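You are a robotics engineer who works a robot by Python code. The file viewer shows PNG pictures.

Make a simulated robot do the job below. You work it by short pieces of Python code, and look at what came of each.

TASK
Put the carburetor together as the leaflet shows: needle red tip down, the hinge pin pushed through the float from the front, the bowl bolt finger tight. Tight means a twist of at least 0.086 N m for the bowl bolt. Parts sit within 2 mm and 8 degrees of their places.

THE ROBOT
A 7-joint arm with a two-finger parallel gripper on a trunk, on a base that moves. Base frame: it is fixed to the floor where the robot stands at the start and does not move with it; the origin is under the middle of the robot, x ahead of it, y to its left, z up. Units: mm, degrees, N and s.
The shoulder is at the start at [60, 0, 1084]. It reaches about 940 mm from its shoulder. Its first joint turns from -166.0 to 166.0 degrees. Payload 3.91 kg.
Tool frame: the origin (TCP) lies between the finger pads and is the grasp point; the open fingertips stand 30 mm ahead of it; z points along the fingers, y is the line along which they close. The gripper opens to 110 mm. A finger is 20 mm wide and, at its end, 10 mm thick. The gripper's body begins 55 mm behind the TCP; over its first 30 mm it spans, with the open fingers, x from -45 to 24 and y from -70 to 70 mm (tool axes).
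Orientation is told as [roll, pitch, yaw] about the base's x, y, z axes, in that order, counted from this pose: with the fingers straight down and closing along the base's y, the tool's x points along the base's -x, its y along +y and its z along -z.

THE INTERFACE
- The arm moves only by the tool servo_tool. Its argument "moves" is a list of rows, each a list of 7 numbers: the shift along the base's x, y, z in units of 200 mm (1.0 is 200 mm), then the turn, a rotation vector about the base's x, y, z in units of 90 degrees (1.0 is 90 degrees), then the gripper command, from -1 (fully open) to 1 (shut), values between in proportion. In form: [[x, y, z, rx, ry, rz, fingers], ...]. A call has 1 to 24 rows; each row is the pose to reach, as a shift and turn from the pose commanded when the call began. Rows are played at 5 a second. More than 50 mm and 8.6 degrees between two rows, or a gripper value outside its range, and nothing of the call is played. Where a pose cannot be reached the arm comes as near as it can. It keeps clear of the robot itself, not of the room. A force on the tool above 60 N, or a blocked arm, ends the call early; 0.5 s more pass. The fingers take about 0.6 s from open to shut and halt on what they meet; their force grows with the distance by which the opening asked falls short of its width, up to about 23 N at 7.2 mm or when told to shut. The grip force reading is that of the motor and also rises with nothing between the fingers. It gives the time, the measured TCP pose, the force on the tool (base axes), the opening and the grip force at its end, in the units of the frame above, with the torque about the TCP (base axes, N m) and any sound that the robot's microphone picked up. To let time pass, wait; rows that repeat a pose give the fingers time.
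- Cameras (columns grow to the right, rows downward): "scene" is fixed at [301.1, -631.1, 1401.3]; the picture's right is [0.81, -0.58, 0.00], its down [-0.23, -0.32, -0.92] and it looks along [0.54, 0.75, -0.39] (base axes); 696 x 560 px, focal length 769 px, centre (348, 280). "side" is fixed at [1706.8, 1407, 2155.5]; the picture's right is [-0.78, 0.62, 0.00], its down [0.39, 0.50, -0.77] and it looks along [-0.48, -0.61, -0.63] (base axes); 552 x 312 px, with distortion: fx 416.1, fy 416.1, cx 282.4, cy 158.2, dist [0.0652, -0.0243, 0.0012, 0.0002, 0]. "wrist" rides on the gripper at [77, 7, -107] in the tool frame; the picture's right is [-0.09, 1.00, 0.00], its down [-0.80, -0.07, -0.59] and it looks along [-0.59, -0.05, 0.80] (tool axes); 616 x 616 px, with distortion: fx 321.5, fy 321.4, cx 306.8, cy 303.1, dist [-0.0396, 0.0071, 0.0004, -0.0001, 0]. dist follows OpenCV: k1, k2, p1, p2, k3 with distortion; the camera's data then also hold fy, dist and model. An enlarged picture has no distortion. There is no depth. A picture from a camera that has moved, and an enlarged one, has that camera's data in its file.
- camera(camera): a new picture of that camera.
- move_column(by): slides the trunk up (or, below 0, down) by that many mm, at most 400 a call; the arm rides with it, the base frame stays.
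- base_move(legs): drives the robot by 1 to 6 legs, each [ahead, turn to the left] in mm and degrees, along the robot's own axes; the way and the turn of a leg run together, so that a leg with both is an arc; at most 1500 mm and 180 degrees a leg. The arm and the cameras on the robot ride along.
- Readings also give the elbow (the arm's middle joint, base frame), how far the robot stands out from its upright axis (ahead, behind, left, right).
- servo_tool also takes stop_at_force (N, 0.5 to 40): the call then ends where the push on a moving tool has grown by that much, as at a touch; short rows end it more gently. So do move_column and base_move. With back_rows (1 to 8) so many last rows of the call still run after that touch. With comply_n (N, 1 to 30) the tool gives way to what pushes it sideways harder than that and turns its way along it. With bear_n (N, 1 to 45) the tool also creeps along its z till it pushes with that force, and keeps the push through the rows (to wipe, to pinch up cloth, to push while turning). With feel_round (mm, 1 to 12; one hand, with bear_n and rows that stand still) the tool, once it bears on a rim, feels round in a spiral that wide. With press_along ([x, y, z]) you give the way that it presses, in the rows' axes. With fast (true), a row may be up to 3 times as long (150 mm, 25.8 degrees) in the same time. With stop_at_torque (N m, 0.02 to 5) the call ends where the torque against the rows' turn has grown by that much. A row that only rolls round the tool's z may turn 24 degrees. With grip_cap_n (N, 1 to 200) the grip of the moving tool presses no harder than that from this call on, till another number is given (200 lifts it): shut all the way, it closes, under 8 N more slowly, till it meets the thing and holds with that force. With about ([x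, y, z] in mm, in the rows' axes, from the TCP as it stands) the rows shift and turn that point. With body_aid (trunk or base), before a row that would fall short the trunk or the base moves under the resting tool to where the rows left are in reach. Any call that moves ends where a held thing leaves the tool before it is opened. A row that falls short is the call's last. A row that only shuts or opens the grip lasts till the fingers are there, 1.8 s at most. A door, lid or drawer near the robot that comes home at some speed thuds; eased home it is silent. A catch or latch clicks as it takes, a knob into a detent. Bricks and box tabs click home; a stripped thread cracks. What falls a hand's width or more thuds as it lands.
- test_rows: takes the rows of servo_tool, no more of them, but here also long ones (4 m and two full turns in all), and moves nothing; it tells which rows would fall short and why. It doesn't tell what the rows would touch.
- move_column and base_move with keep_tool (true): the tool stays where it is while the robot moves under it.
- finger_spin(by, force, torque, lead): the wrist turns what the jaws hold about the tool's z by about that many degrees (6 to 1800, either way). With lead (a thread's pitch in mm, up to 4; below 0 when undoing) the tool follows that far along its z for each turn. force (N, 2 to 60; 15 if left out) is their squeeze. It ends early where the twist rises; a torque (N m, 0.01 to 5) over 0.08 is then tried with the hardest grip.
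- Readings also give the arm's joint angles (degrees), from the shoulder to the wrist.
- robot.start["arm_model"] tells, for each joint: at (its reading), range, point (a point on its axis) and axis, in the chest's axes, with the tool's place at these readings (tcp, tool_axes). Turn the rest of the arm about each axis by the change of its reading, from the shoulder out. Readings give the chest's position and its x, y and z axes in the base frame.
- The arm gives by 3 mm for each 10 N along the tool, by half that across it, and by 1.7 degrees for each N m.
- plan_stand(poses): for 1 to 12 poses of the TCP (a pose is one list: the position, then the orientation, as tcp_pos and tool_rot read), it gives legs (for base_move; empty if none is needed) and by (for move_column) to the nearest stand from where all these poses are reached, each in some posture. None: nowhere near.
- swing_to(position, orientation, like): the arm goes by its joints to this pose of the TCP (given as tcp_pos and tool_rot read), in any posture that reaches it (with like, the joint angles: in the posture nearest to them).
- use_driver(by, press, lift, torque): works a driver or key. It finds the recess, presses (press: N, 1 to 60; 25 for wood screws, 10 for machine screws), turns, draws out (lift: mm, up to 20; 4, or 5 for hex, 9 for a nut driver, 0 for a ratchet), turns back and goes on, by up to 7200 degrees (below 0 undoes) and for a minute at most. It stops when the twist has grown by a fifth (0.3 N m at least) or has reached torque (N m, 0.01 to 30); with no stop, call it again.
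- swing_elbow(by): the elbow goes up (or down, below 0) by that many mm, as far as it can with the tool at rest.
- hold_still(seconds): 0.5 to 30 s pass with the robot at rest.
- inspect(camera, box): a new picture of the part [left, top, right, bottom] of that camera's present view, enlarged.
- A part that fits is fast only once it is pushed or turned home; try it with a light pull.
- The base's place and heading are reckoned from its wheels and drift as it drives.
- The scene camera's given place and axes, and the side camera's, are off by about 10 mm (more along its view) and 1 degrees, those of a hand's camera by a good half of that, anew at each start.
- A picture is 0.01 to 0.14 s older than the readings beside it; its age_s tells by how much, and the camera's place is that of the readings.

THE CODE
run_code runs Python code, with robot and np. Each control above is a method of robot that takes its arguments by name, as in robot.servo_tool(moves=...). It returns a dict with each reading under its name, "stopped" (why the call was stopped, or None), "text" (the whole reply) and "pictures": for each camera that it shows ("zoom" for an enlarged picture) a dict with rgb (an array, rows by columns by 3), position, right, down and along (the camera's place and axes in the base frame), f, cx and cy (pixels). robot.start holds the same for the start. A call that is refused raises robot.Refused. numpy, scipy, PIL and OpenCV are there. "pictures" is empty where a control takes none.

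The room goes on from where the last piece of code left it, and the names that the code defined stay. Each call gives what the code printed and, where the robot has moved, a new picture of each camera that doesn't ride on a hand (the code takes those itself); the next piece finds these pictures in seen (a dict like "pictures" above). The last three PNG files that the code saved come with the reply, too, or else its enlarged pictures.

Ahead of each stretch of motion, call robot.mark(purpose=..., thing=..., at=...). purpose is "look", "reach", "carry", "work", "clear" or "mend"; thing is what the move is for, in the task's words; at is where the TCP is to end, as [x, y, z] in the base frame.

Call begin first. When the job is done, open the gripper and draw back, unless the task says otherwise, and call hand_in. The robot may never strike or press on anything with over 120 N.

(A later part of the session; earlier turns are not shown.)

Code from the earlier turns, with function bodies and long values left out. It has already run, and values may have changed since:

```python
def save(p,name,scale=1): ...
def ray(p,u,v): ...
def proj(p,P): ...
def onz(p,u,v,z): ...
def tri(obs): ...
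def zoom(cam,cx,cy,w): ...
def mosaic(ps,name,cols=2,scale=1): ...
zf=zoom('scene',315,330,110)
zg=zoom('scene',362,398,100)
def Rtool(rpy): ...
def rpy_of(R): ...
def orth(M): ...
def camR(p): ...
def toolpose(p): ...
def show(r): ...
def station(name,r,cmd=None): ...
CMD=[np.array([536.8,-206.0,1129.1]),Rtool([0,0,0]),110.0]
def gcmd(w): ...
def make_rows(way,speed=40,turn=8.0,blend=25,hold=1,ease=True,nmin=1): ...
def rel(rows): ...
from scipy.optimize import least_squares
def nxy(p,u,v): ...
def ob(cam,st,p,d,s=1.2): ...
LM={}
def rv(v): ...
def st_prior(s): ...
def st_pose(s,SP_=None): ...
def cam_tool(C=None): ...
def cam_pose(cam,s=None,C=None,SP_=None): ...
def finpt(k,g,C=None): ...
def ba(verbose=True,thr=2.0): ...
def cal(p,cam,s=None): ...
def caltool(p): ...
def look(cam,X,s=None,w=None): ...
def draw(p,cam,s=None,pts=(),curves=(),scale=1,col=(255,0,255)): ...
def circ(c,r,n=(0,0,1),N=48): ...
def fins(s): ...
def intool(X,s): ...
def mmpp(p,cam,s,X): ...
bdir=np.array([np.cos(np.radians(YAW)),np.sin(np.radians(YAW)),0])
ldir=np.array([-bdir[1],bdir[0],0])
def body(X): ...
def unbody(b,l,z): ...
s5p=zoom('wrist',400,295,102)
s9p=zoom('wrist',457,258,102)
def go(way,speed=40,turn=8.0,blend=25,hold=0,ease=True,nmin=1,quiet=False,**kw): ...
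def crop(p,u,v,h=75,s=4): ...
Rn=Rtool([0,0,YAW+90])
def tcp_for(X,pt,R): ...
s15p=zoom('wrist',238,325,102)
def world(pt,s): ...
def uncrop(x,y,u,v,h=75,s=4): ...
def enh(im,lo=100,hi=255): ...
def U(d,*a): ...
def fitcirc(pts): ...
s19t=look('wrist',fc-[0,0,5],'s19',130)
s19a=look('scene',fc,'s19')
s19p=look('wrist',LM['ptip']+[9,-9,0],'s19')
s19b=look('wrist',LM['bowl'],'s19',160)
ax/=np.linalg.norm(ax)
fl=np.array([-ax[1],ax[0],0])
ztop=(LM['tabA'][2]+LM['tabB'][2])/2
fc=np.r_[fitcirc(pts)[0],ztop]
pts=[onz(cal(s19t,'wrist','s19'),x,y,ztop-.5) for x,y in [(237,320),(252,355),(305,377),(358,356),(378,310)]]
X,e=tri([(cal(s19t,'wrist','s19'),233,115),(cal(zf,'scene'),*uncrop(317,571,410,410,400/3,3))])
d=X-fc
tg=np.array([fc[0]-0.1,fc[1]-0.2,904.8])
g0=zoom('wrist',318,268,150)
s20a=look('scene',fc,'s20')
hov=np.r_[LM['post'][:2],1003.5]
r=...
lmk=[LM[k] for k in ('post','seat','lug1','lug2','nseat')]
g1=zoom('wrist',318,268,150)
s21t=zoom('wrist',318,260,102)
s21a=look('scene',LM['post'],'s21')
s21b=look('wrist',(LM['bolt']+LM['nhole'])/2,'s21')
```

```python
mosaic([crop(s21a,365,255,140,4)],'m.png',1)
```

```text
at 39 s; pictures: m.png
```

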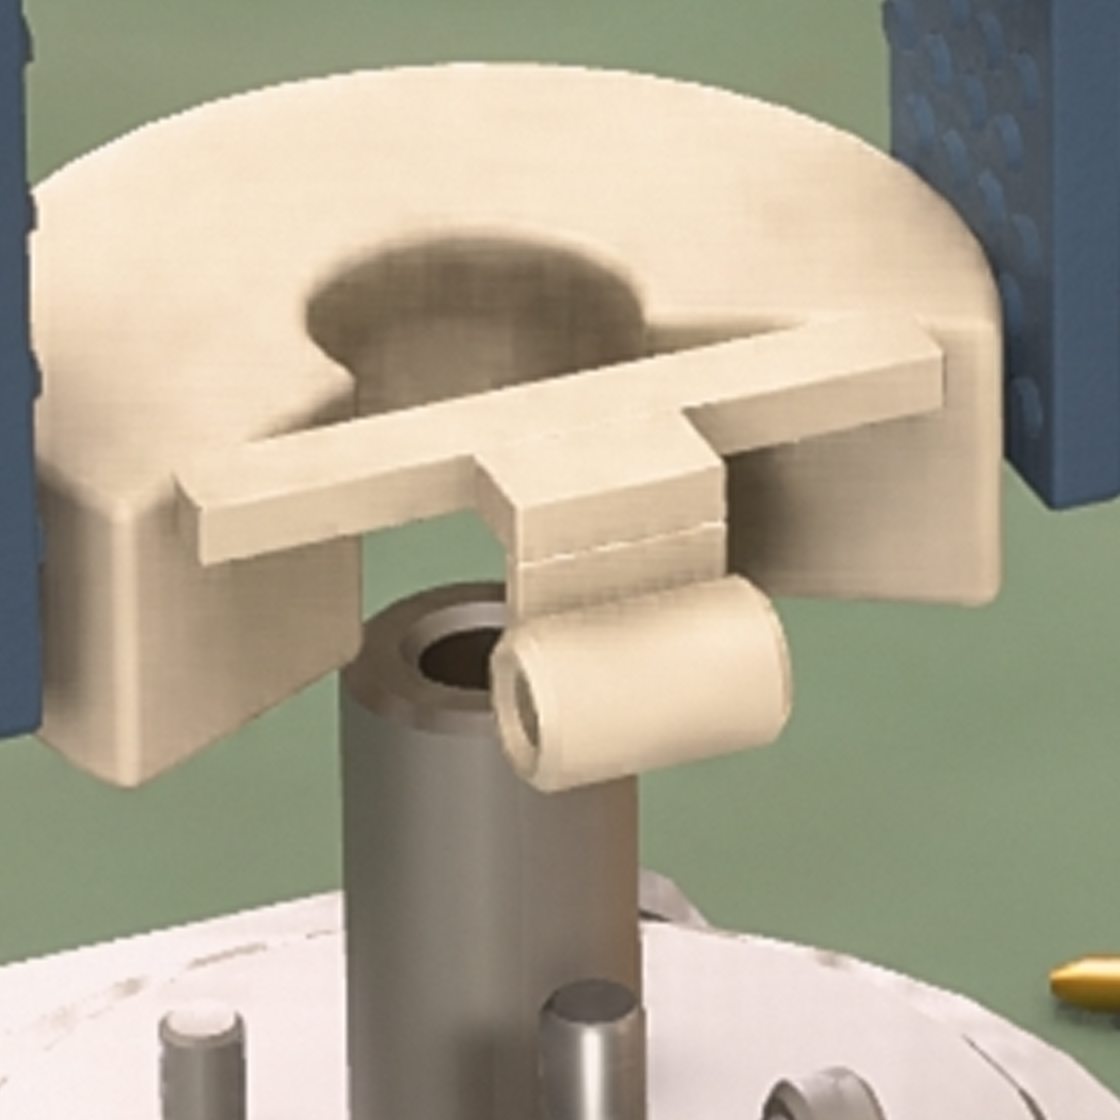

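```python
ob('scene','s21',s21a,U(dict(TfA=(944,407),TfB=(203,566),TtabA=(724,461),TtabB=(518,504)),365,255,140,4))
ob('scene','s21',s21a,U({'F+-':(1057,512),'F++':(44,731)},365,255,140,4),2)
ob('wrist','s21',s21t,dict(TfA=(82,321),TfB=(555,283),TtabA=(245,259),TtabB=(380,248),seat=(297,116)))
ob('wrist','s21',s21b,dict(bolt=(352,186),nhole=(266,413)))
_=ba(False,1.8)
FM=dict(fA=[18,-12.6,-2.6],fB=[-18,-12.6,-2.6],tabA=[5,-18,0],tabB=[-5,-18,0])
def floatpose(W):
    A=np.array([FM[k] for k in W]); B=np.array([body(W[k]) for k in W])
    f=lambda x:((A@rv([0,0,x[3]]).T+x[:3])-B).ravel()
    s=least_squares(f,[0,0,950,0]); return s.x.round(2),s.fun.reshape(-1,3).round(2)
print(floatpose({k:world(LM['T'+k],'s21') for k in FM}))
print({k:LM['T'+k].round(2) for k in FM}); print(st_pose('s21')[0]-CMD[0],body(st_pose('s21')[0]),body(CMD[0]),rpy_of(st_pose('s21')[1]))
for k in ('seat','lug1','lug2','peg1','peg2'): print(k,body(LM[k]).round(2))
```

```text
rms 0.48 []
(array([ -0.53,  -0.63, 985.71,  -0.16]), array([[-0.03, -0.15,  0.32],
       [ 0.04, -0.15,  0.16],
       [ 0.04,  0.15, -0.21],
       [-0.06,  0.14, -0.27]]))
{'fA': array([ 12.48, -18.04,  21.75]), 'fB': array([12.58, 18.02, 21.62]), 'tabA': array([18.21, -4.99, 18.63]), 'tabB': array([18.24,  4.91, 18.58])}
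[-0.59702291 -0.48107454  1.04407993] [  -0.4964611    -0.53396297 1004.54407993] [  -0.00630466    0.0556265  1003.5       ] [ 0.02957972  0.05278267 78.26703447]
seat [  0.18 -12.07 945.16]
lug1 [ -9.79 -20.13 949.73]
lug2 [  7.33 -20.19 949.62]
peg1 [ -9.75  11.87 943.37]
peg2 [ 10.08  11.96 943.61]
at 39 s; pictures: none, as the robot has not moved
```

```python
c=CMD[0]+0.4*bdir+0.3*ldir; Rn2=Rtool([0,0,78.75])
r=go([(c+[0,0,-2],Rn2,None),(np.r_[c[:2],984.5],None,None)],speed=4.5,blend=1,stop_at_force=3)
w22=station('s22',r,tuple(CMD))
def floatlook(s):
    t=zoom('wrist',318,260,102); a=look('scene',LM['post'],s); b=look('wrist',(LM['bolt']+LM['nhole'])/2,s)
    pts=[world(LM['T'+k],s) for k in FM]
    u,v=proj(cal(a,'scene'),np.mean(pts,0))[0].round(); v+=30
    mosaic([draw(t,'wrist',s,[LM[k] for k in ('post','lug1','lug2')]),draw(b,'wrist',s,[LM['bolt'],LM['nhole']])],'n.png')
    mosaic([crop(a,u,v,125,4)],'m.png',1); print('crop',u,v)
    return t,a,b,(u,v,125,4)
s22t,s22a,s22b,cr=floatlook('s22')
```

```text
{'stopped': None, 'clock': 40.6, 'tcp_pos': [701.9, 1.2, 985.6], 'tool_rot': [0.1, 0.1, 78.8], 'contact_force': [-0.5, -0.6, 1.1], 'torque': [-0.01, 0.0, -0.02], 'grip_width': 47.2, 'finger_force': 8.4, 'joint angles': [21.2, 26.2, 26.1, 111.8, -15.8, 45.6, -64.8]}
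  > joints allow a turn about the tool's z of: [300.0, -150.0]
s22 read [701.9, 1.2, 985.6] [0.1, 0.1, 78.8] | cam [701.42  -0.13 984.67] [ 0.02  0.02 78.75] | g 47.2 | cmd (array([700.86,   0.3 , 984.5 ]), array([ 0.  ,  0.  , 78.75]))
crop 383.0 355.0
at 41 s; pictures: scene, side, n.png, m.png
```

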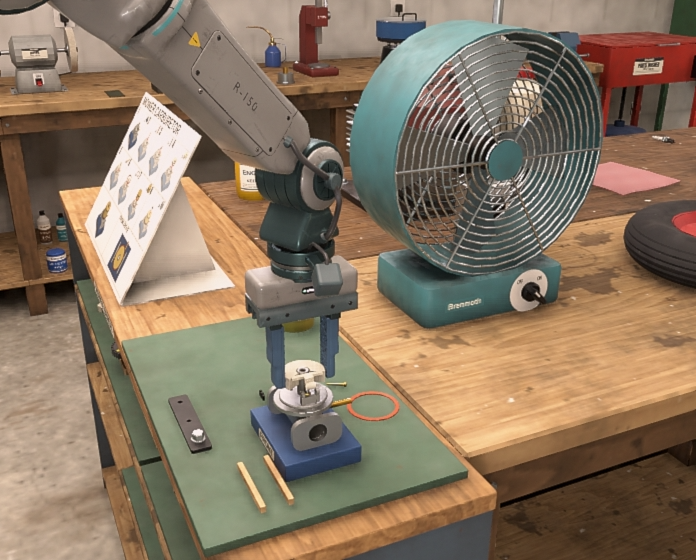

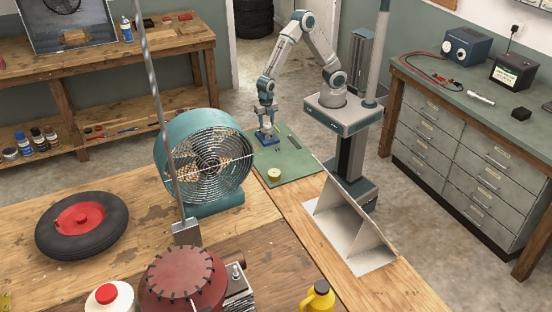

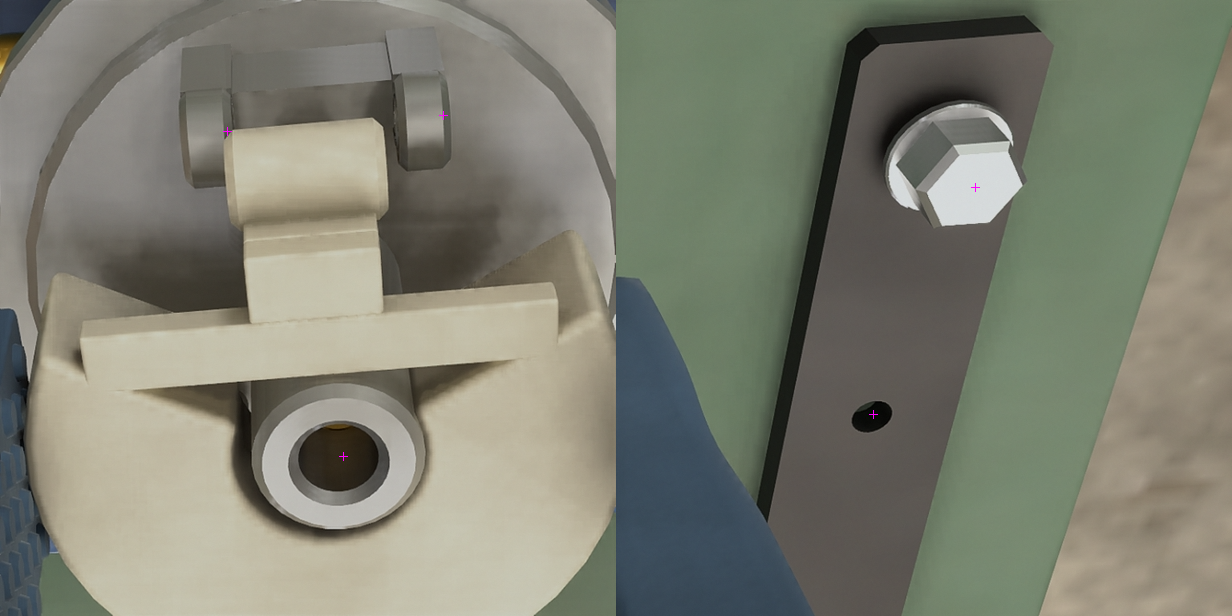

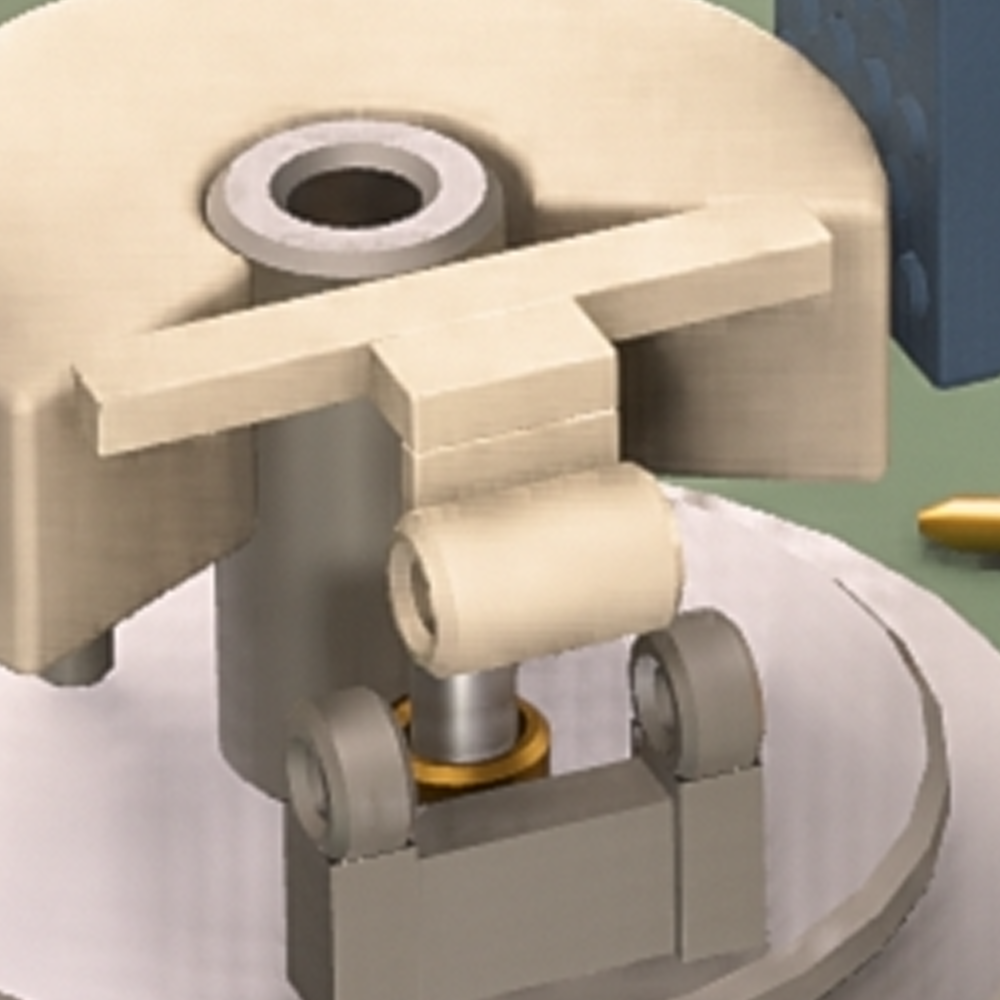

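```python
ob('scene','s22',s22a,U(dict(TfA=(831,286),TfB=(101,456),TtabA=(615,346),TtabB=(412,393)),*cr))
ob('scene','s22',s22a,U({'F+-':(943,391)},*cr),2)
ob('scene',None,s22a,U(dict(post=(355,186),c1=(331,862),c2=(763,766),c3=(768,945),c4=(416,843),c5=(678,783)),*cr),.8)
ob('wrist','s22',s22t,dict(post=(338.5,461),c1=(443,70),c2=(180,92),c3=(181,47),c4=(391,74),c5=(232,88),TfA=(82,321),TfB=(555,283),TtabA=(245,259),TtabB=(380,248)))
ob('wrist','s22',s22b,dict(bolt=(358,189),nhole=(256,416.5)))
_=ba(False,1.8)
print(floatpose({k:world(LM['T'+k],'s22') for k in FM}))
print(st_pose('s22')[0]-CMD[0],body(st_pose('s22')[0]),body(CMD[0]),rpy_of(st_pose('s22')[1]))
for k in ('seat','lug1','lug2','peg1','peg2','c1','c2','c3','c4','c5','nseat'): print(k,body(LM[k]).round(2))
def onb(p,u,v,b):
    o,d=ray(p,u,v); t=(b-body(o)[0])/(d@bdir); return o+d*t
def onl(p,u,v,l):
    o,d=ray(p,u,v); t=(l-body(o)[1])/(d@ldir); return o+d*t
q=cal(s22a,'scene')
print('barrel hole',body(onl(q,*uncrop(414,597,*cr),-20)),'lug1',body(onl(q,*uncrop(306,780,*cr),-20)),'lug2',body(onl(q,*uncrop(652,700,*cr),-20)))
```

```text
rms 0.49 [(('wrist', 's18', 'post'), [0.8, 1.8])]
(array([  0.75,   0.13, 966.94,   0.13]), array([[ 0.04, -0.13,  0.2 ],
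       [ 0.  , -0.14,  0.27],
       [ 0.05,  0.14, -0.25],
       [-0.09,  0.12, -0.22]]))
[0.36692533 0.06556227 0.8113291 ] [  0.74231374   0.46051183 985.3113291 ] [  0.39558628   0.32371754 984.5       ] [-0.03062944  0.10882082 78.73087436]
seat [  0.2  -12.1  945.18]
lug1 [ -9.74 -20.17 949.7 ]
lug2 [  7.39 -20.23 949.58]
peg1 [ -9.7   11.85 943.33]
peg2 [ 10.1   11.94 943.65]
c1 [-10.52 -22.98 947.12]
c2 [ 10.56 -22.87 946.78]
c3 [ 10.71 -22.93 937.24]
c4 [ -6.39 -22.99 947.07]
c5 [  6.36 -22.91 946.97]
nseat [  0.24 -11.98 955.09]
barrel hole [ -5.18023707 -20.         958.01507988] lug1 [-10.55815379 -20.         949.7621996 ] lug2 [  6.33289802 -20.         949.7190476 ]
at 41 s; pictures: none, as the robot has not moved
```

```python
c=CMD[0]-0.7*bdir-0.1*ldir
r=go([(c+[0,0,-0.8],None,None),(c+[0,0,-8.2],None,None)],speed=1.6,blend=.5,stop_at_force=3)
w23=station('s23',r,tuple(CMD))
s23t,s23a,s23b,cr=floatlook('s23')
```

```text
{'stopped': None, 'clock': 42.2, 'tcp_pos': [699.6, 0.3, 978.5], 'tool_rot': [0.1, 0.1, 78.8], 'contact_force': [0.6, 0.3, 1.0], 'torque': [-0.03, -0.04, -0.02], 'grip_width': 47.2, 'finger_force': 8.2, 'joint angles': [20.9, 26.8, 25.8, 112.5, -16.3, 44.4, -64.4]}
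  > joints allow a turn about the tool's z of: [300.0, -150.0]
s23 read [699.6, 0.3, 978.5] [0.1, 0.1, 78.8] | cam [700.26  -0.29 976.73] [ 0.03  0.05 78.7 ] | g 47.2 | cmd (array([700.15,   0.34, 976.3 ]), array([ 0.  ,  0.  , 78.75]))
crop 377.0 395.0
at 42 s; pictures: scene, side, n.png, m.png
```

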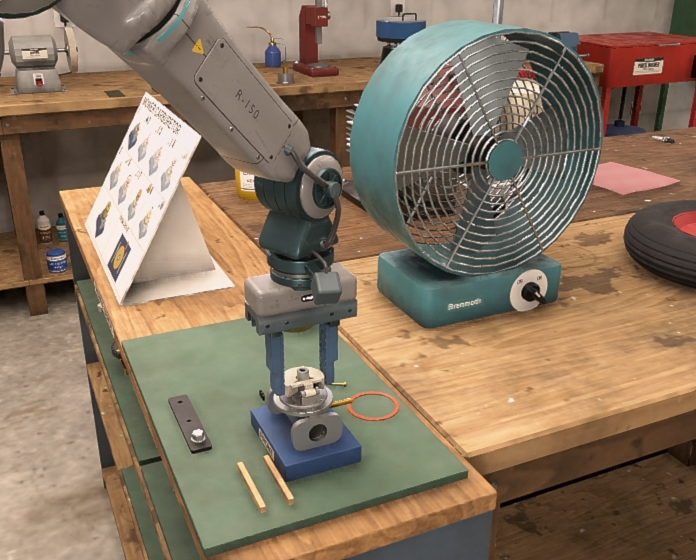

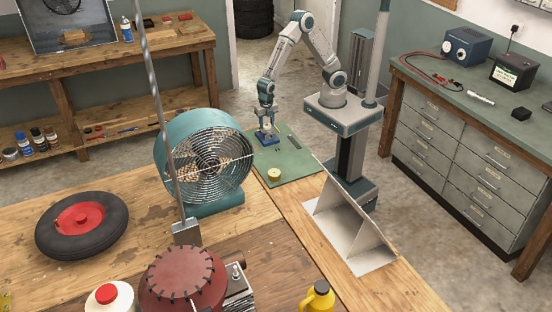

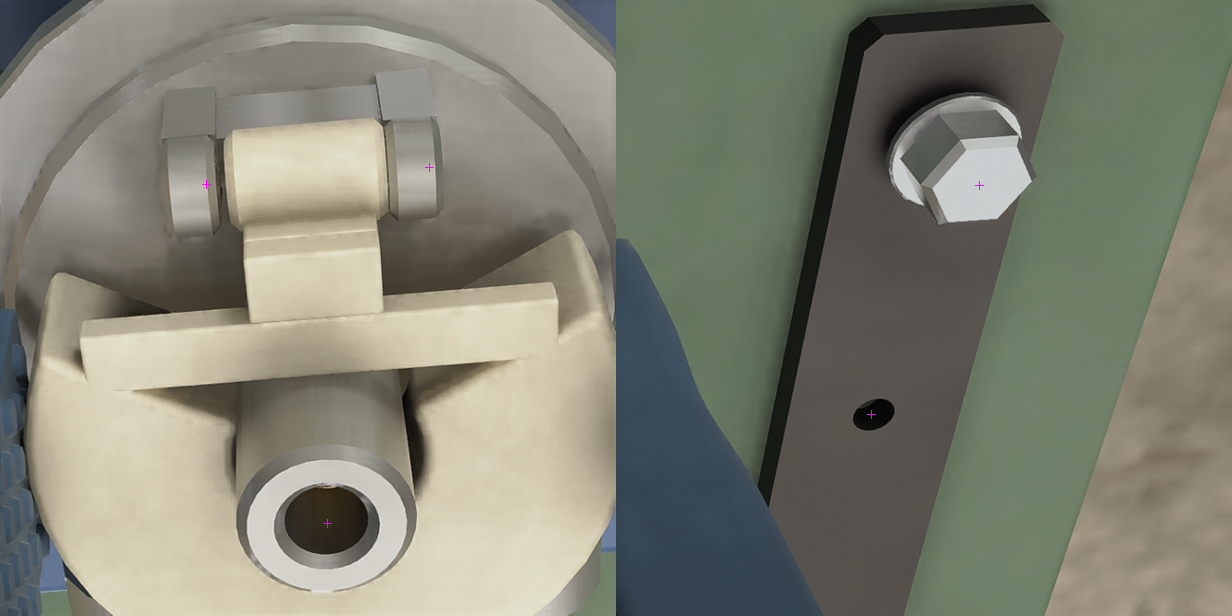

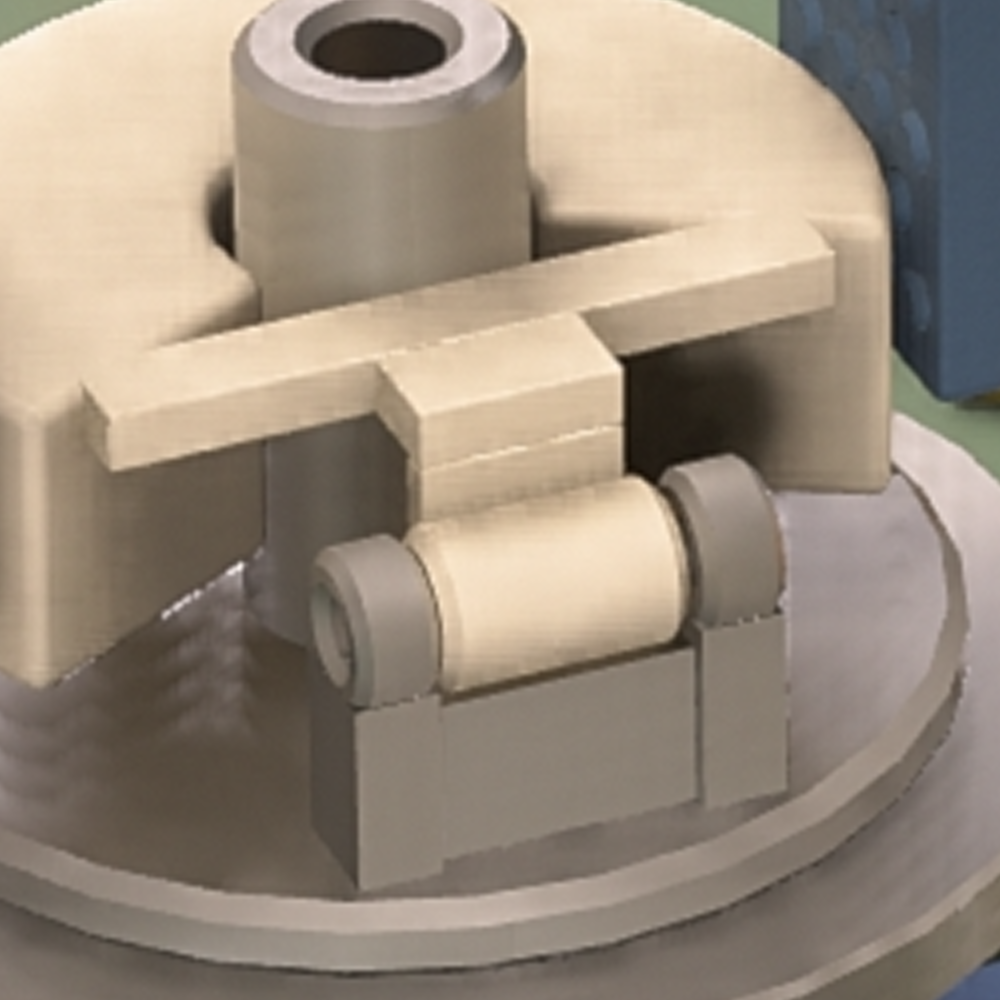

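```python
ob('scene','s23',s23a,U(dict(TfA=(835,302),TfB=(110,472),TtabA=(622,362),TtabB=(419,411)),*cr))
ob('scene','s23',s23a,U({'F+-':(947,405)},*cr),2)
ob('wrist','s23',s23t,dict(post=(326.5,526),c1=(435,116),c2=(160,139),c3=(164,89),c4=(382,120),c5=(215,134),TfA=(82,321),TfB=(555,283),TtabA=(245,259),TtabB=(380,248)))
ob('wrist','s23',s23b,dict(bolt=(365,184),nhole=(258,414.5)))
_=ba(False,1.8)
print(floatpose({k:world(LM['T'+k],'s23') for k in FM}))
print(st_pose('s23')[0]-CMD[0],body(st_pose('s23')[0]),body(CMD[0]),rpy_of(st_pose('s23')[1]))
```

```text
rms 0.49 [(('wrist', 's18', 'post'), [0.8, 1.9])]
(array([ -0.49,  -0.31, 958.86,   0.07]), array([[ 0.05, -0.13,  0.2 ],
       [ 0.  , -0.14,  0.26],
       [ 0.04,  0.16, -0.28],
       [-0.09,  0.11, -0.19]]))
[-0.20248772 -0.15597154  0.92132788] [ -0.46974178   0.0184695  977.22132788] [ -0.30207782   0.2113871  976.3       ] [ 0.04801007  0.06233902 78.71383818]
at 42 s; pictures: none, as the robot has not moved
```

```python
r=go([(CMD[0]+0.2*bdir+0.25*ldir+[0,0,-0.5],None,None)],hold=1)
robot.mark(purpose='clear',thing='float',at=(CMD[0]+[0,0,32]).round(1).tolist())
r=go([(CMD[0],None,60)])
w24=station('s24',r,tuple(CMD))
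s24t,s24a,s24b,cr=floatlook('s24')
```

```text
{'stopped': None, 'clock': 42.7, 'tcp_pos': [699.6, 0.3, 978.5], 'tool_rot': [0.0, 0.0, 78.8], 'contact_force': [0.1, -0.6, 3.0], 'torque': [0.05, -0.04, -0.01], 'grip_width': 47.2, 'finger_force': 8.0, 'joint angles': [20.9, 26.8, 25.7, 112.5, -16.3, 44.2, -64.4]}
  > joints allow a turn about the tool's z of: [300.0, -150.0]
{'stopped': None, 'clock': 43.3, 'tcp_pos': [700.3, 2.0, 976.0], 'tool_rot': [0.0, 0.0, 78.8], 'contact_force': [0.2, -0.3, -0.9], 'torque': [-0.01, -0.01, 0.0], 'grip_width': 60.1, 'finger_force': 0.0, 'joint angles': [20.9, 26.9, 25.7, 112.6, -16.4, 44.1, -64.4]}
  > mean force: [-0.04, 0.13, 1.05]
  > joints allow a turn about the tool's z of: [300.0, -150.0]
s24 read [700.3, 2.0, 976.0] [0.0, 0.0, 78.8] | cam [700.28   0.23 976.99] [-0.09  0.01 78.7 ] | g 60.1 | cmd (array([700.4 ,   0.55, 975.8 ]), array([ 0.  ,  0.  , 78.75]))
crop 375.0 397.0
at 43 s; pictures: scene, side, n.png, m.png
```

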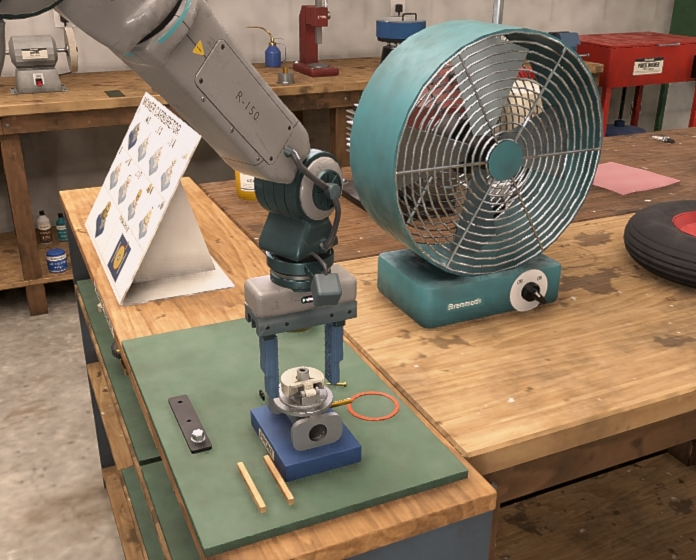

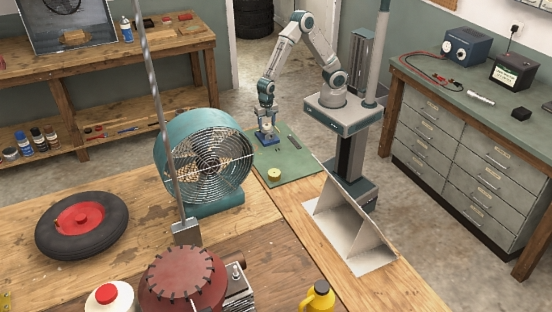

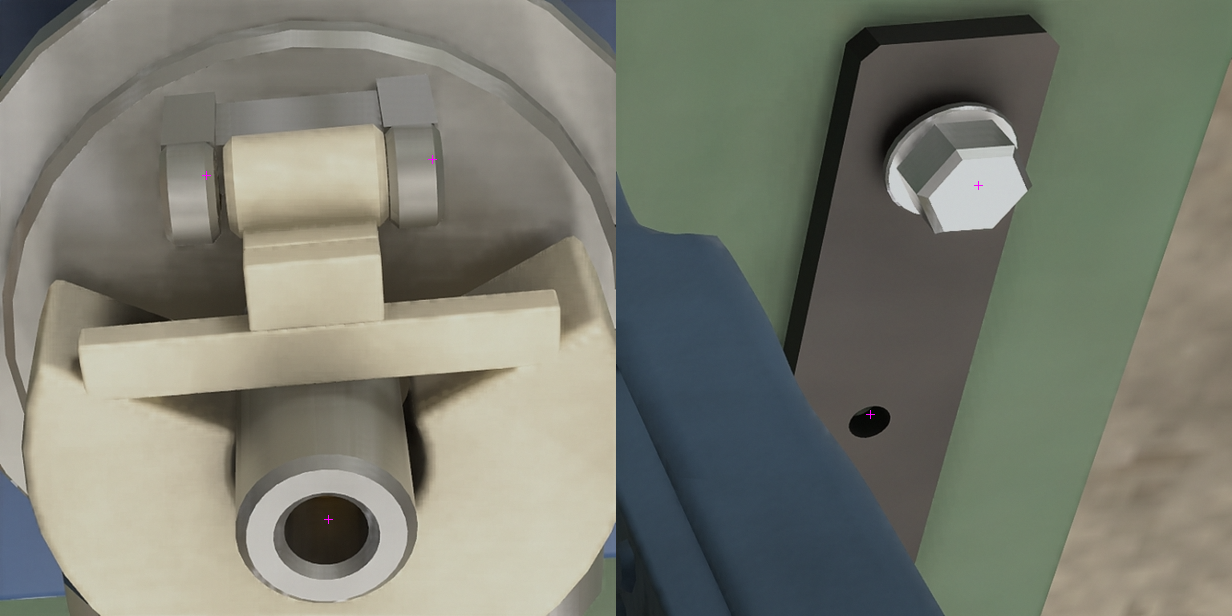

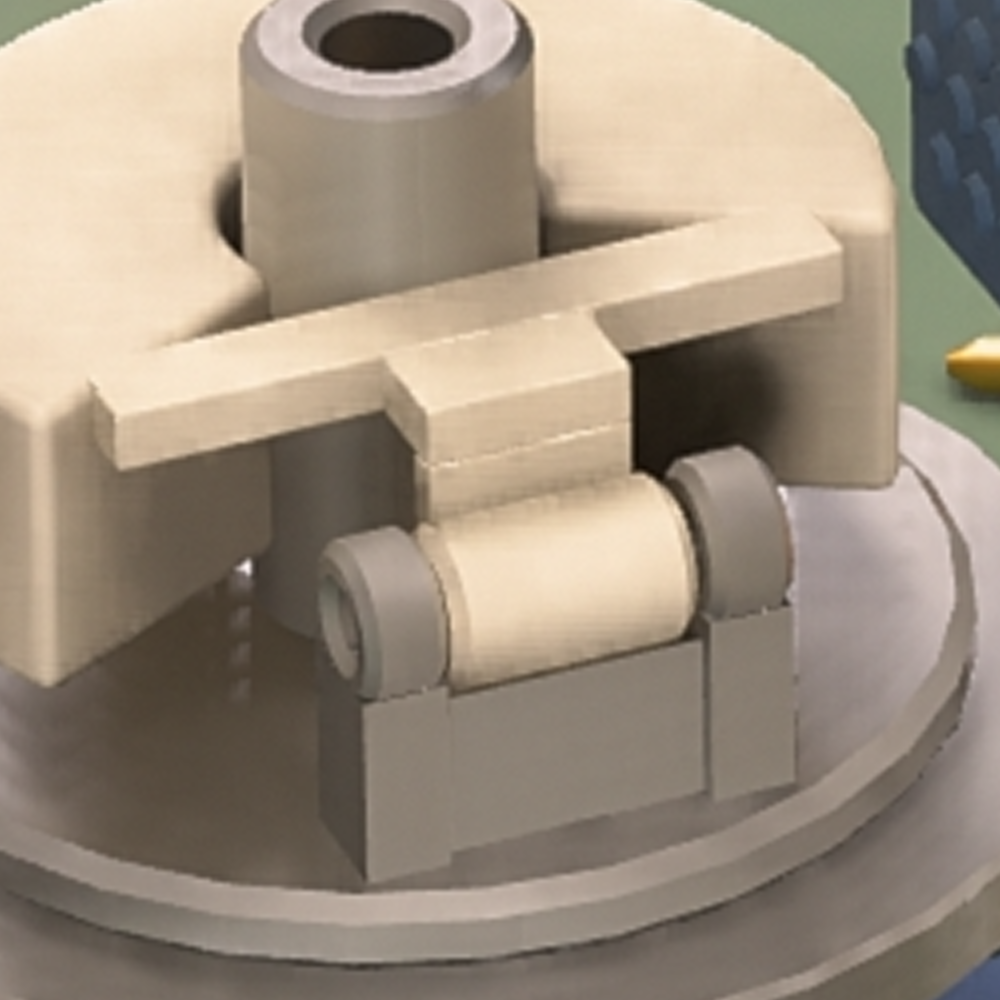

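```python
def pinmask(p):
    im=np.asarray(p['rgb']).astype(float); return (im[...,0]-im[...,2])/(im.sum(2)+1)
def pincurves(H,u,Lh=3,Ls=24,rh=3,rs=1.5):
    # H: head's outer end
    return [circ(H+u*.4,rh,u),circ(H+u*(Lh-.4),rh,u),circ(H+u*(Lh+5),rs,u),circ(H+u*(Lh+Ls-2.5),rs,u),circ(H+u*(Lh+Ls),.6,u)]
X,e=tri([(cal(s19p,'wrist','s19'),183,378),(cal(zg,'scene'),232,187),(cal(s15p,'wrist','s15'),256,324),(cal(s9p,'wrist','s9'),273,380),(cal(s5p,'wrist','s5'),275,355)]); print('head centre',X,e)
T_,e=tri([(cal(s19p,'wrist','s19'),439,209),(cal(zg,'scene'),101,183),(cal(s15p,'wrist','s15'),403,370),(cal(s9p,'wrist','s9'),354,227),(cal(s5p,'wrist','s5'),368,239)]); print('tip',T_,e)
u=(T_-X); print(np.linalg.norm(u)); u/=np.linalg.norm(u); print(np.degrees(np.arctan2(u[1],u[0])),np.degrees(np.arcsin(u[2])))
PH,PU=X.copy(),u.copy()
cv=pincurves(X-1.5*u,u,3,24)
mosaic([draw(s19p,'wrist','s19',curves=cv,scale=2)[300:950,200:1000],draw(zg,'scene',curves=cv,scale=4)[450:1100,280:1080]],'m.png')
```

```text
head centre [811.2168527   72.13582293 874.59241512] [0.17, 0.3, 0.23, 0.08, 0.1]
tip [793.67835687  89.71460447 872.74362771] [0.11, 0.15, 0.19, 0.2, 0.13]
24.900409866564644
134.93427164731742 -4.257973355317614
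at 43 s; pictures: m.png
```

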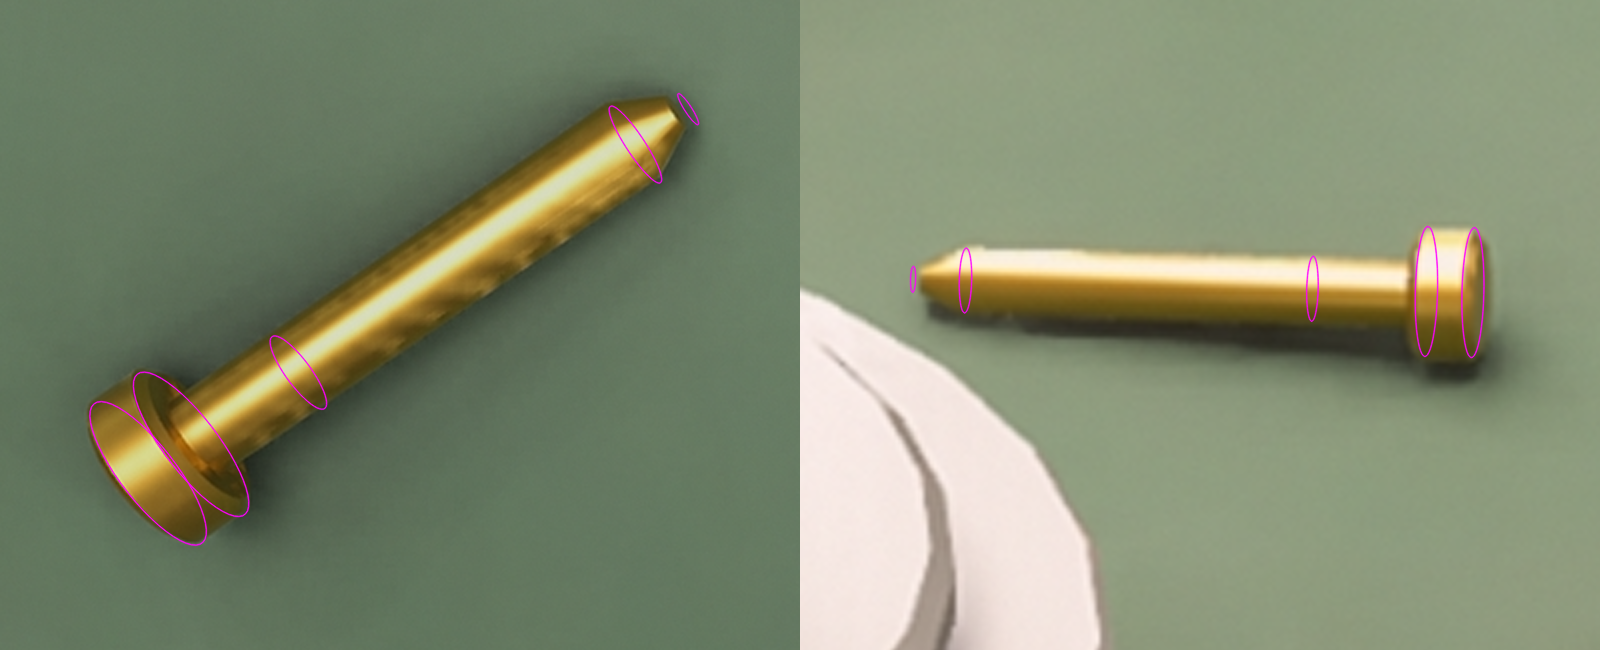

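```python
Rp=Rtool([0,4.1,135.0])
tg=tcp_for(PH,[-6.8,0,27.5],Rp)
robot.mark(purpose='reach',thing='hinge pin',at=tg.round(1).tolist())
way=[(CMD[0]+[0,0,36],None,None),([tg[0]-14,tg[1]-8,990],Rtool([0,3.5,127]),20),(tg+[0,0,22],Rp,16),(tg+[0,0,9],None,None)]
rows=make_rows(way,28,8,20,1); print(robot.test_rows(moves=rel(rows))['text']); print(np.array([body(p) for p,_,_ in rows]).round())
r=go(way,speed=28,blend=20,hold=2)
w25=station('s25',r,tuple(CMD))
s25t=zoom('wrist',320,285,102); s25a=look('scene',PH,'s25'); s25c=look('wrist',LM['post'],'s25',140)
cv=pincurves(PH-1.5*PU,PU,3,23.4)
mosaic([draw(s25t,'wrist','s25',fins('s25'),cv),draw(s25a,'scene','s25',fins('s25')),draw(s25c,'wrist','s25',[LM['post']]),w25],'m.png')
print(proj(cal(s25a,'scene'),fins('s25')).round(1))
```

```text
every row is in reach
[[  -0.    0.  989.]
 [   2.    2. 1005.]
 [  14.   13. 1008.]
 [  28.   26. 1005.]
 [  42.   39. 1001.]
 [  56.   51.  998.]
 [  70.   64.  994.]
 [  83.   76.  987.]
 [  90.   83.  969.]
 [  95.   87.  941.]
 [  98.   90.  921.]
 [  98.   90.  912.]
 [  98.   90.  912.]]
{'stopped': None, 'clock': 46.4, 'tcp_pos': [814.1, 69.2, 911.4], 'tool_rot': [0.0, 4.0, 134.8], 'contact_force': [-0.4, -0.4, -0.3], 'torque': [-0.01, 0.0, -0.01], 'grip_width': 16.4, 'finger_force': 0.1, 'joint angles': [13.1, 47.9, 31.5, 90.4, -35.3, 49.4, -102.0]}
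  > mean force: [-0.03, -0.38, 0.04]
  > joints allow a turn about the tool's z of: [340.0, -80.0]
s25 read [814.1, 69.2, 911.4] [0.0, 4.0, 134.8] | cam [814.64  68.71 912.99] [ -0.2    3.92 134.93] | g 16.4 | cmd (array([814.62,  68.73, 911.51]), array([  0. ,   4.1, 135. ]))
[[430.7 231.4]
 [343.2 229. ]
 [418.6 274. ]
 [329.6 271.4]]
at 46 s; pictures: scene, side, m.png
```

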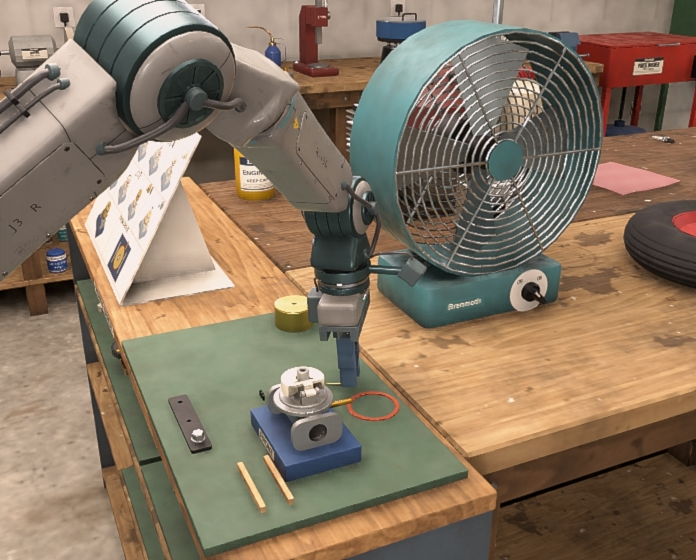

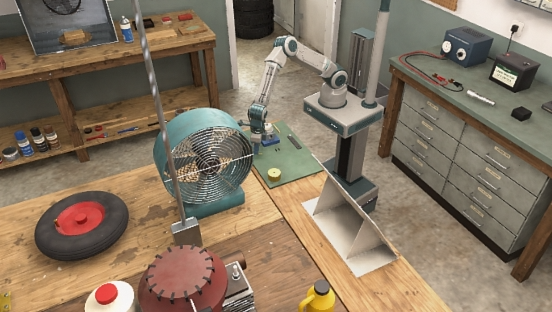

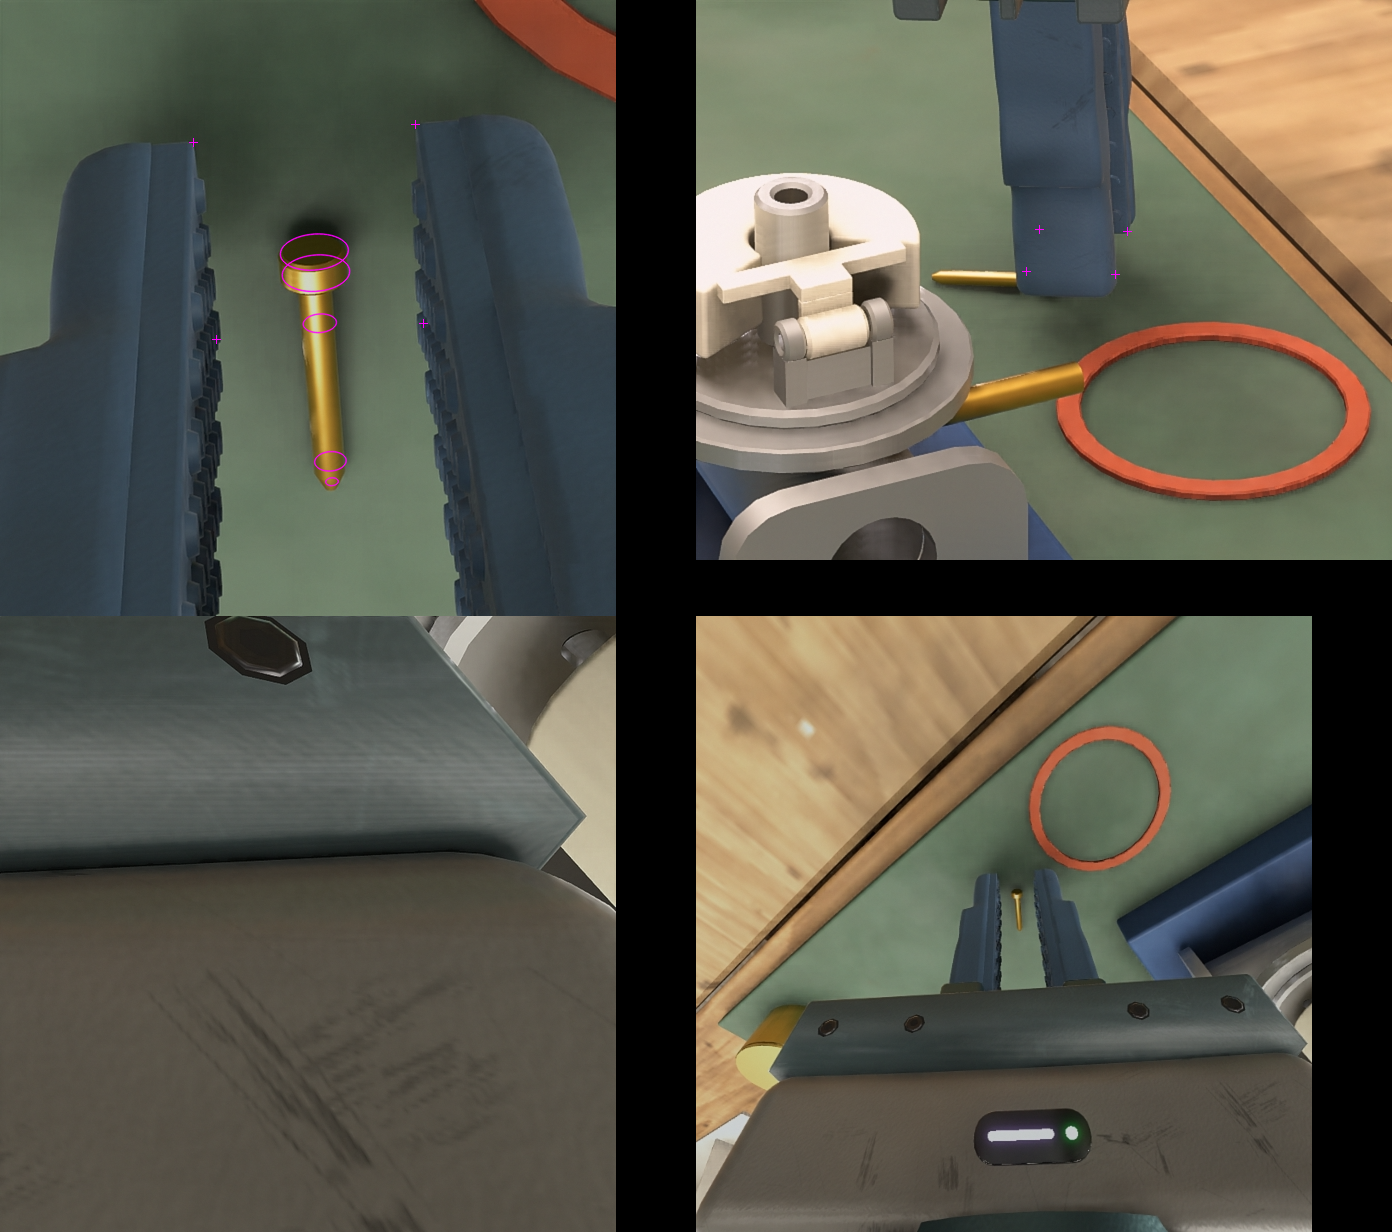

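```python
s25g=zoom('wrist',404,183,165)
ob('wrist','s25',s25t,dict(ptip=(331,485),phead=(314.5,262)),1.5); ob('scene','s25',s25a,{'F+-':(429,234),'F++':(419,276)},2.5)
ob('wrist','s19',s19p,dict(phead=(183,378)),2); ob('scene',None,zg,dict(phead=(232,187)),1.5); ob('wrist','s15',s15p,dict(phead=(256,324)),2); ob('wrist','s9',s9p,dict(phead=(273,380)),2)
LM['phead']=PH.copy()
_=ba(False,1.8); print(LM['phead'],LM['ptip'],intool(LM['phead'],'s25'),intool(LM['ptip'],'s25'),st_pose('s25')[0]-CMD[0])
r=go([(np.r_[tg[:2]+[0.1,0.1],902.0],None,13)],speed=2.5,stop_at_force=2.5)
w26=station('s26',r,tuple(CMD))
s26t=zoom('wrist',320,285,102); s26a=look('scene',PH,'s26')
mosaic([draw(s26t,'wrist','s26',fins('s26'),cv),draw(s26a,'scene','s26',fins('s26'))],'m.png')
print(proj(cal(s26a,'scene'),fins('s26')).round(1))
```

```text
rms 0.49 [(('wrist', 's18', 'post'), [0.8, 1.9])]
[811.2352512   72.0539167  874.52702013] [793.68537198  89.89318038 872.75540908] [-6.93922391  0.09198497 36.89983953] [-32.02617023  -0.04937173  36.93641603] [-0.28523026  0.24560009  0.31036906]
{'stopped': None, 'clock': 47.8, 'tcp_pos': [813.3, 68.5, 903.8], 'tool_rot': [0.0, 4.0, 134.8], 'contact_force': [0.1, 0.0, 0.1], 'torque': [0.01, 0.01, -0.01], 'grip_width': 13.1, 'finger_force': 0.0, 'joint angles': [12.7, 48.8, 31.0, 90.4, -35.7, 48.5, -101.6]}
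  > joints allow a turn about the tool's z of: [340.0, -90.0]
s26 read [813.3, 68.5, 903.8] [0.0, 4.0, 134.8] | cam [814.65  67.39 903.28] [ -0.16   4.01 134.99] | g 13.1 | cmd (array([814.72,  68.83, 902.  ]), array([  0. ,   4.1, 135. ]))
[[430.5 272.7]
 [343.  270.2]
 [420.6 307.8]
 [332.1 305.2]]
at 48 s; pictures: scene, side, m.png
```

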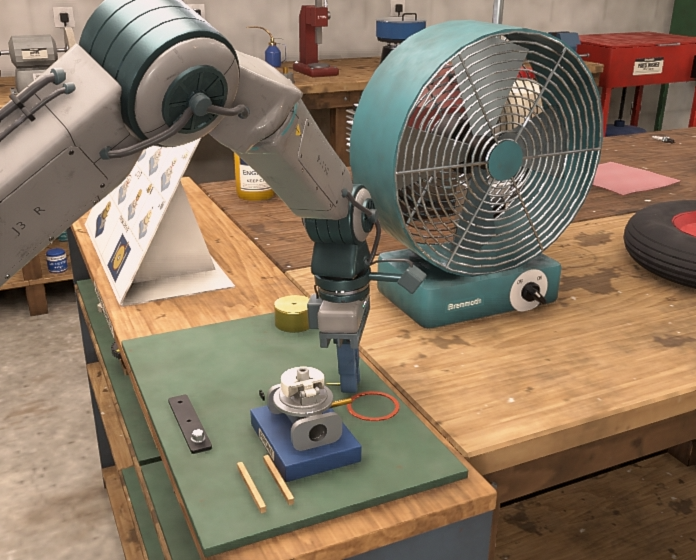

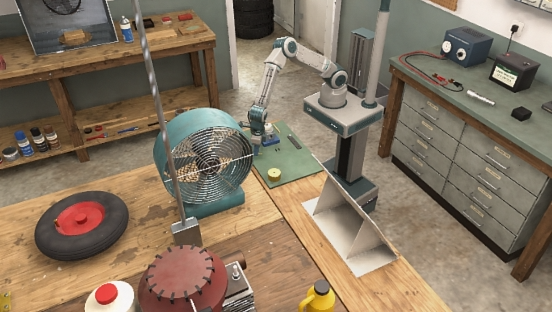

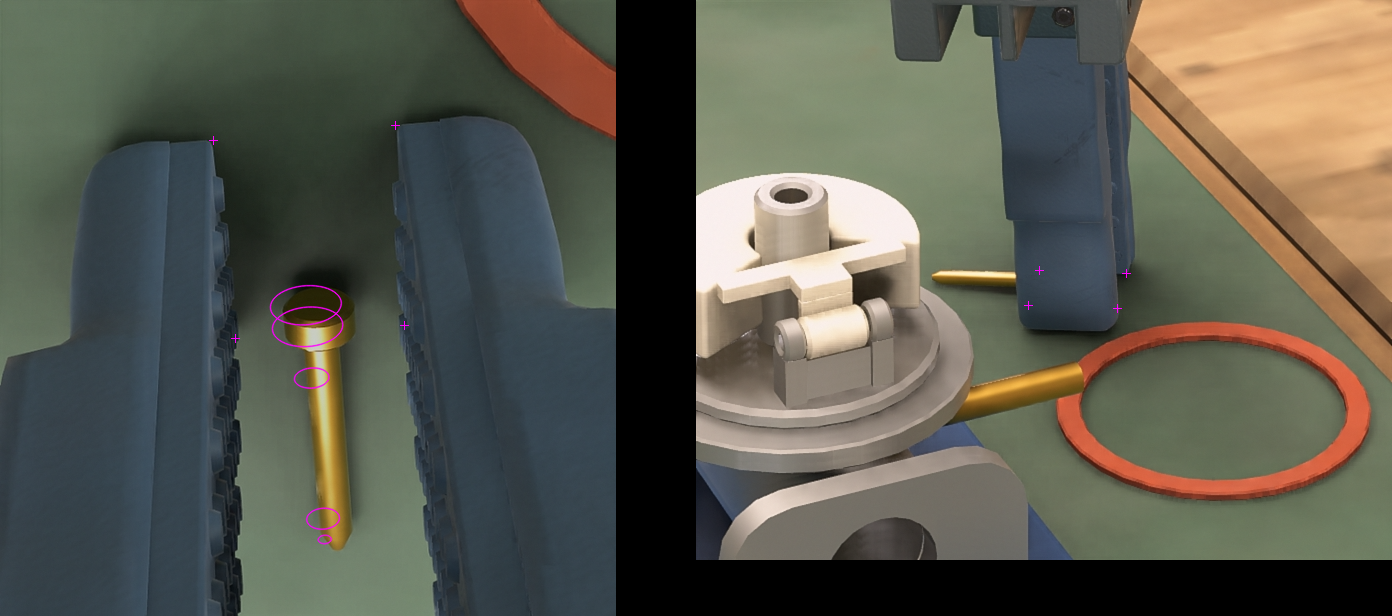

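```python
ob('wrist','s26',s26t,dict(ptip=(339,546),phead=(320,320)),1.5); ob('scene','s26',s26a,{'F+-':(431,274),'F++':(421,308)},2.5)
_=ba(False,1.8); print(intool(LM['phead'],'s26'),intool(LM['ptip'],'s26'),st_pose('s26')[0]-CMD[0],[f[2].round(2) for f in fins('s26')])
mosaic([crop(draw(s26a,'scene','s26',fins('s26')),380,285)],'m.png',1)
```

```text
rms 0.49 [(('wrist', 's18', 'post'), [0.8, 1.9])]
[-6.98169635  0.24476023 27.79503709] [-32.04251029   0.19651535  27.77247262] [-0.01809799 -0.33850735  1.01181173] [np.float64(873.77), np.float64(872.42), np.float64(873.74), np.float64(872.4)]
at 48 s; pictures: m.png
```

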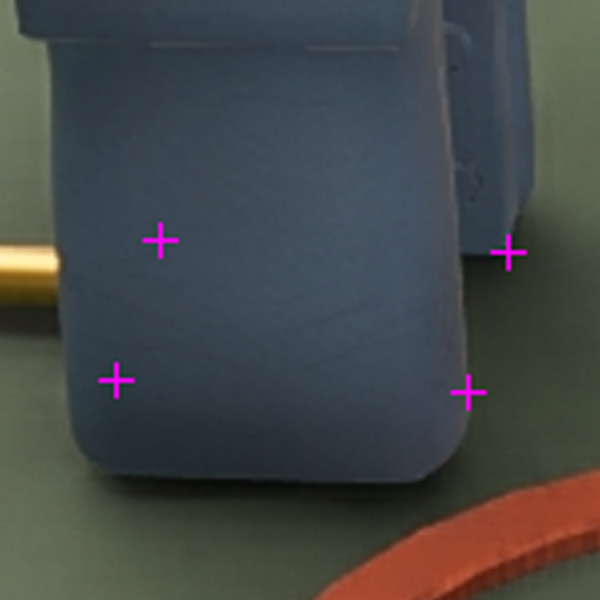

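```python
def play(rows,quiet=False,**kw):
    r=robot.servo_tool(moves=rel(rows),**kw)
    if r['stopped']: CMD[0]=np.array(r['tcp_pos'],float); CMD[1]=rows[-1][1]; CMD[2]=rows[-1][2]
    else: CMD[0],CMD[1],CMD[2]=rows[-1]
    if not quiet: show(r)
    return r
c=CMD[0]+[0,0,-0.4]+Rp@np.array([-0.2,0.15,0])
r=play([(c,Rp,13),(c,Rp,0)],grip_cap_n=10)
g0=zoom('wrist',320,285,102)
robot.mark(purpose='carry',thing='hinge pin',at=unbody(-34.5,-20,977).round(1).tolist())
r=go([(CMD[0]+[-2,-2,25],None,None)],speed=12,hold=1)
w27=station('s27',r,tuple(CMD))
g1=zoom('wrist',320,285,102); s27a=look('scene',world([-15,0,27],'s27'),'s27')
mosaic([g0,draw(s27a,'scene','s27',fins('s27')),g1],'m.png')
```

```text
{'stopped': None, 'clock': 48.8, 'tcp_pos': [813.4, 68.6, 903.7], 'tool_rot': [0.1, 4.0, 134.8], 'contact_force': [-0.5, -0.8, 2.1], 'torque': [-0.01, 0.06, 0.0], 'grip_width': 4.8, 'finger_force': 23.6, 'joint angles': [12.7, 48.9, 30.9, 90.2, -35.7, 48.7, -101.6]}
  > joints allow a turn about the tool's z of: [340.0, -90.0]
{'stopped': None, 'clock': 49.9, 'tcp_pos': [813.3, 65.9, 925.7], 'tool_rot': [0.1, 4.0, 134.9], 'contact_force': [0.6, 0.0, 0.3], 'torque': [-0.02, 0.0, -0.01], 'grip_width': 5.0, 'finger_force': 9.8, 'joint angles': [13.7, 46.5, 32.1, 90.3, -34.4, 50.9, -102.9]}
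  > joints allow a turn about the tool's z of: [340.0, -80.0]
s27 read [813.3, 65.9, 925.7] [0.1, 4.0, 134.9] | cam [813.23  67.2  927.67] [ -0.01   4.   135.  ] | g 5.0 | cmd (array([812.48,  66.87, 926.59]), array([  0. ,   4.1, 135. ]))
at 50 s; pictures: scene, side, m.png
```

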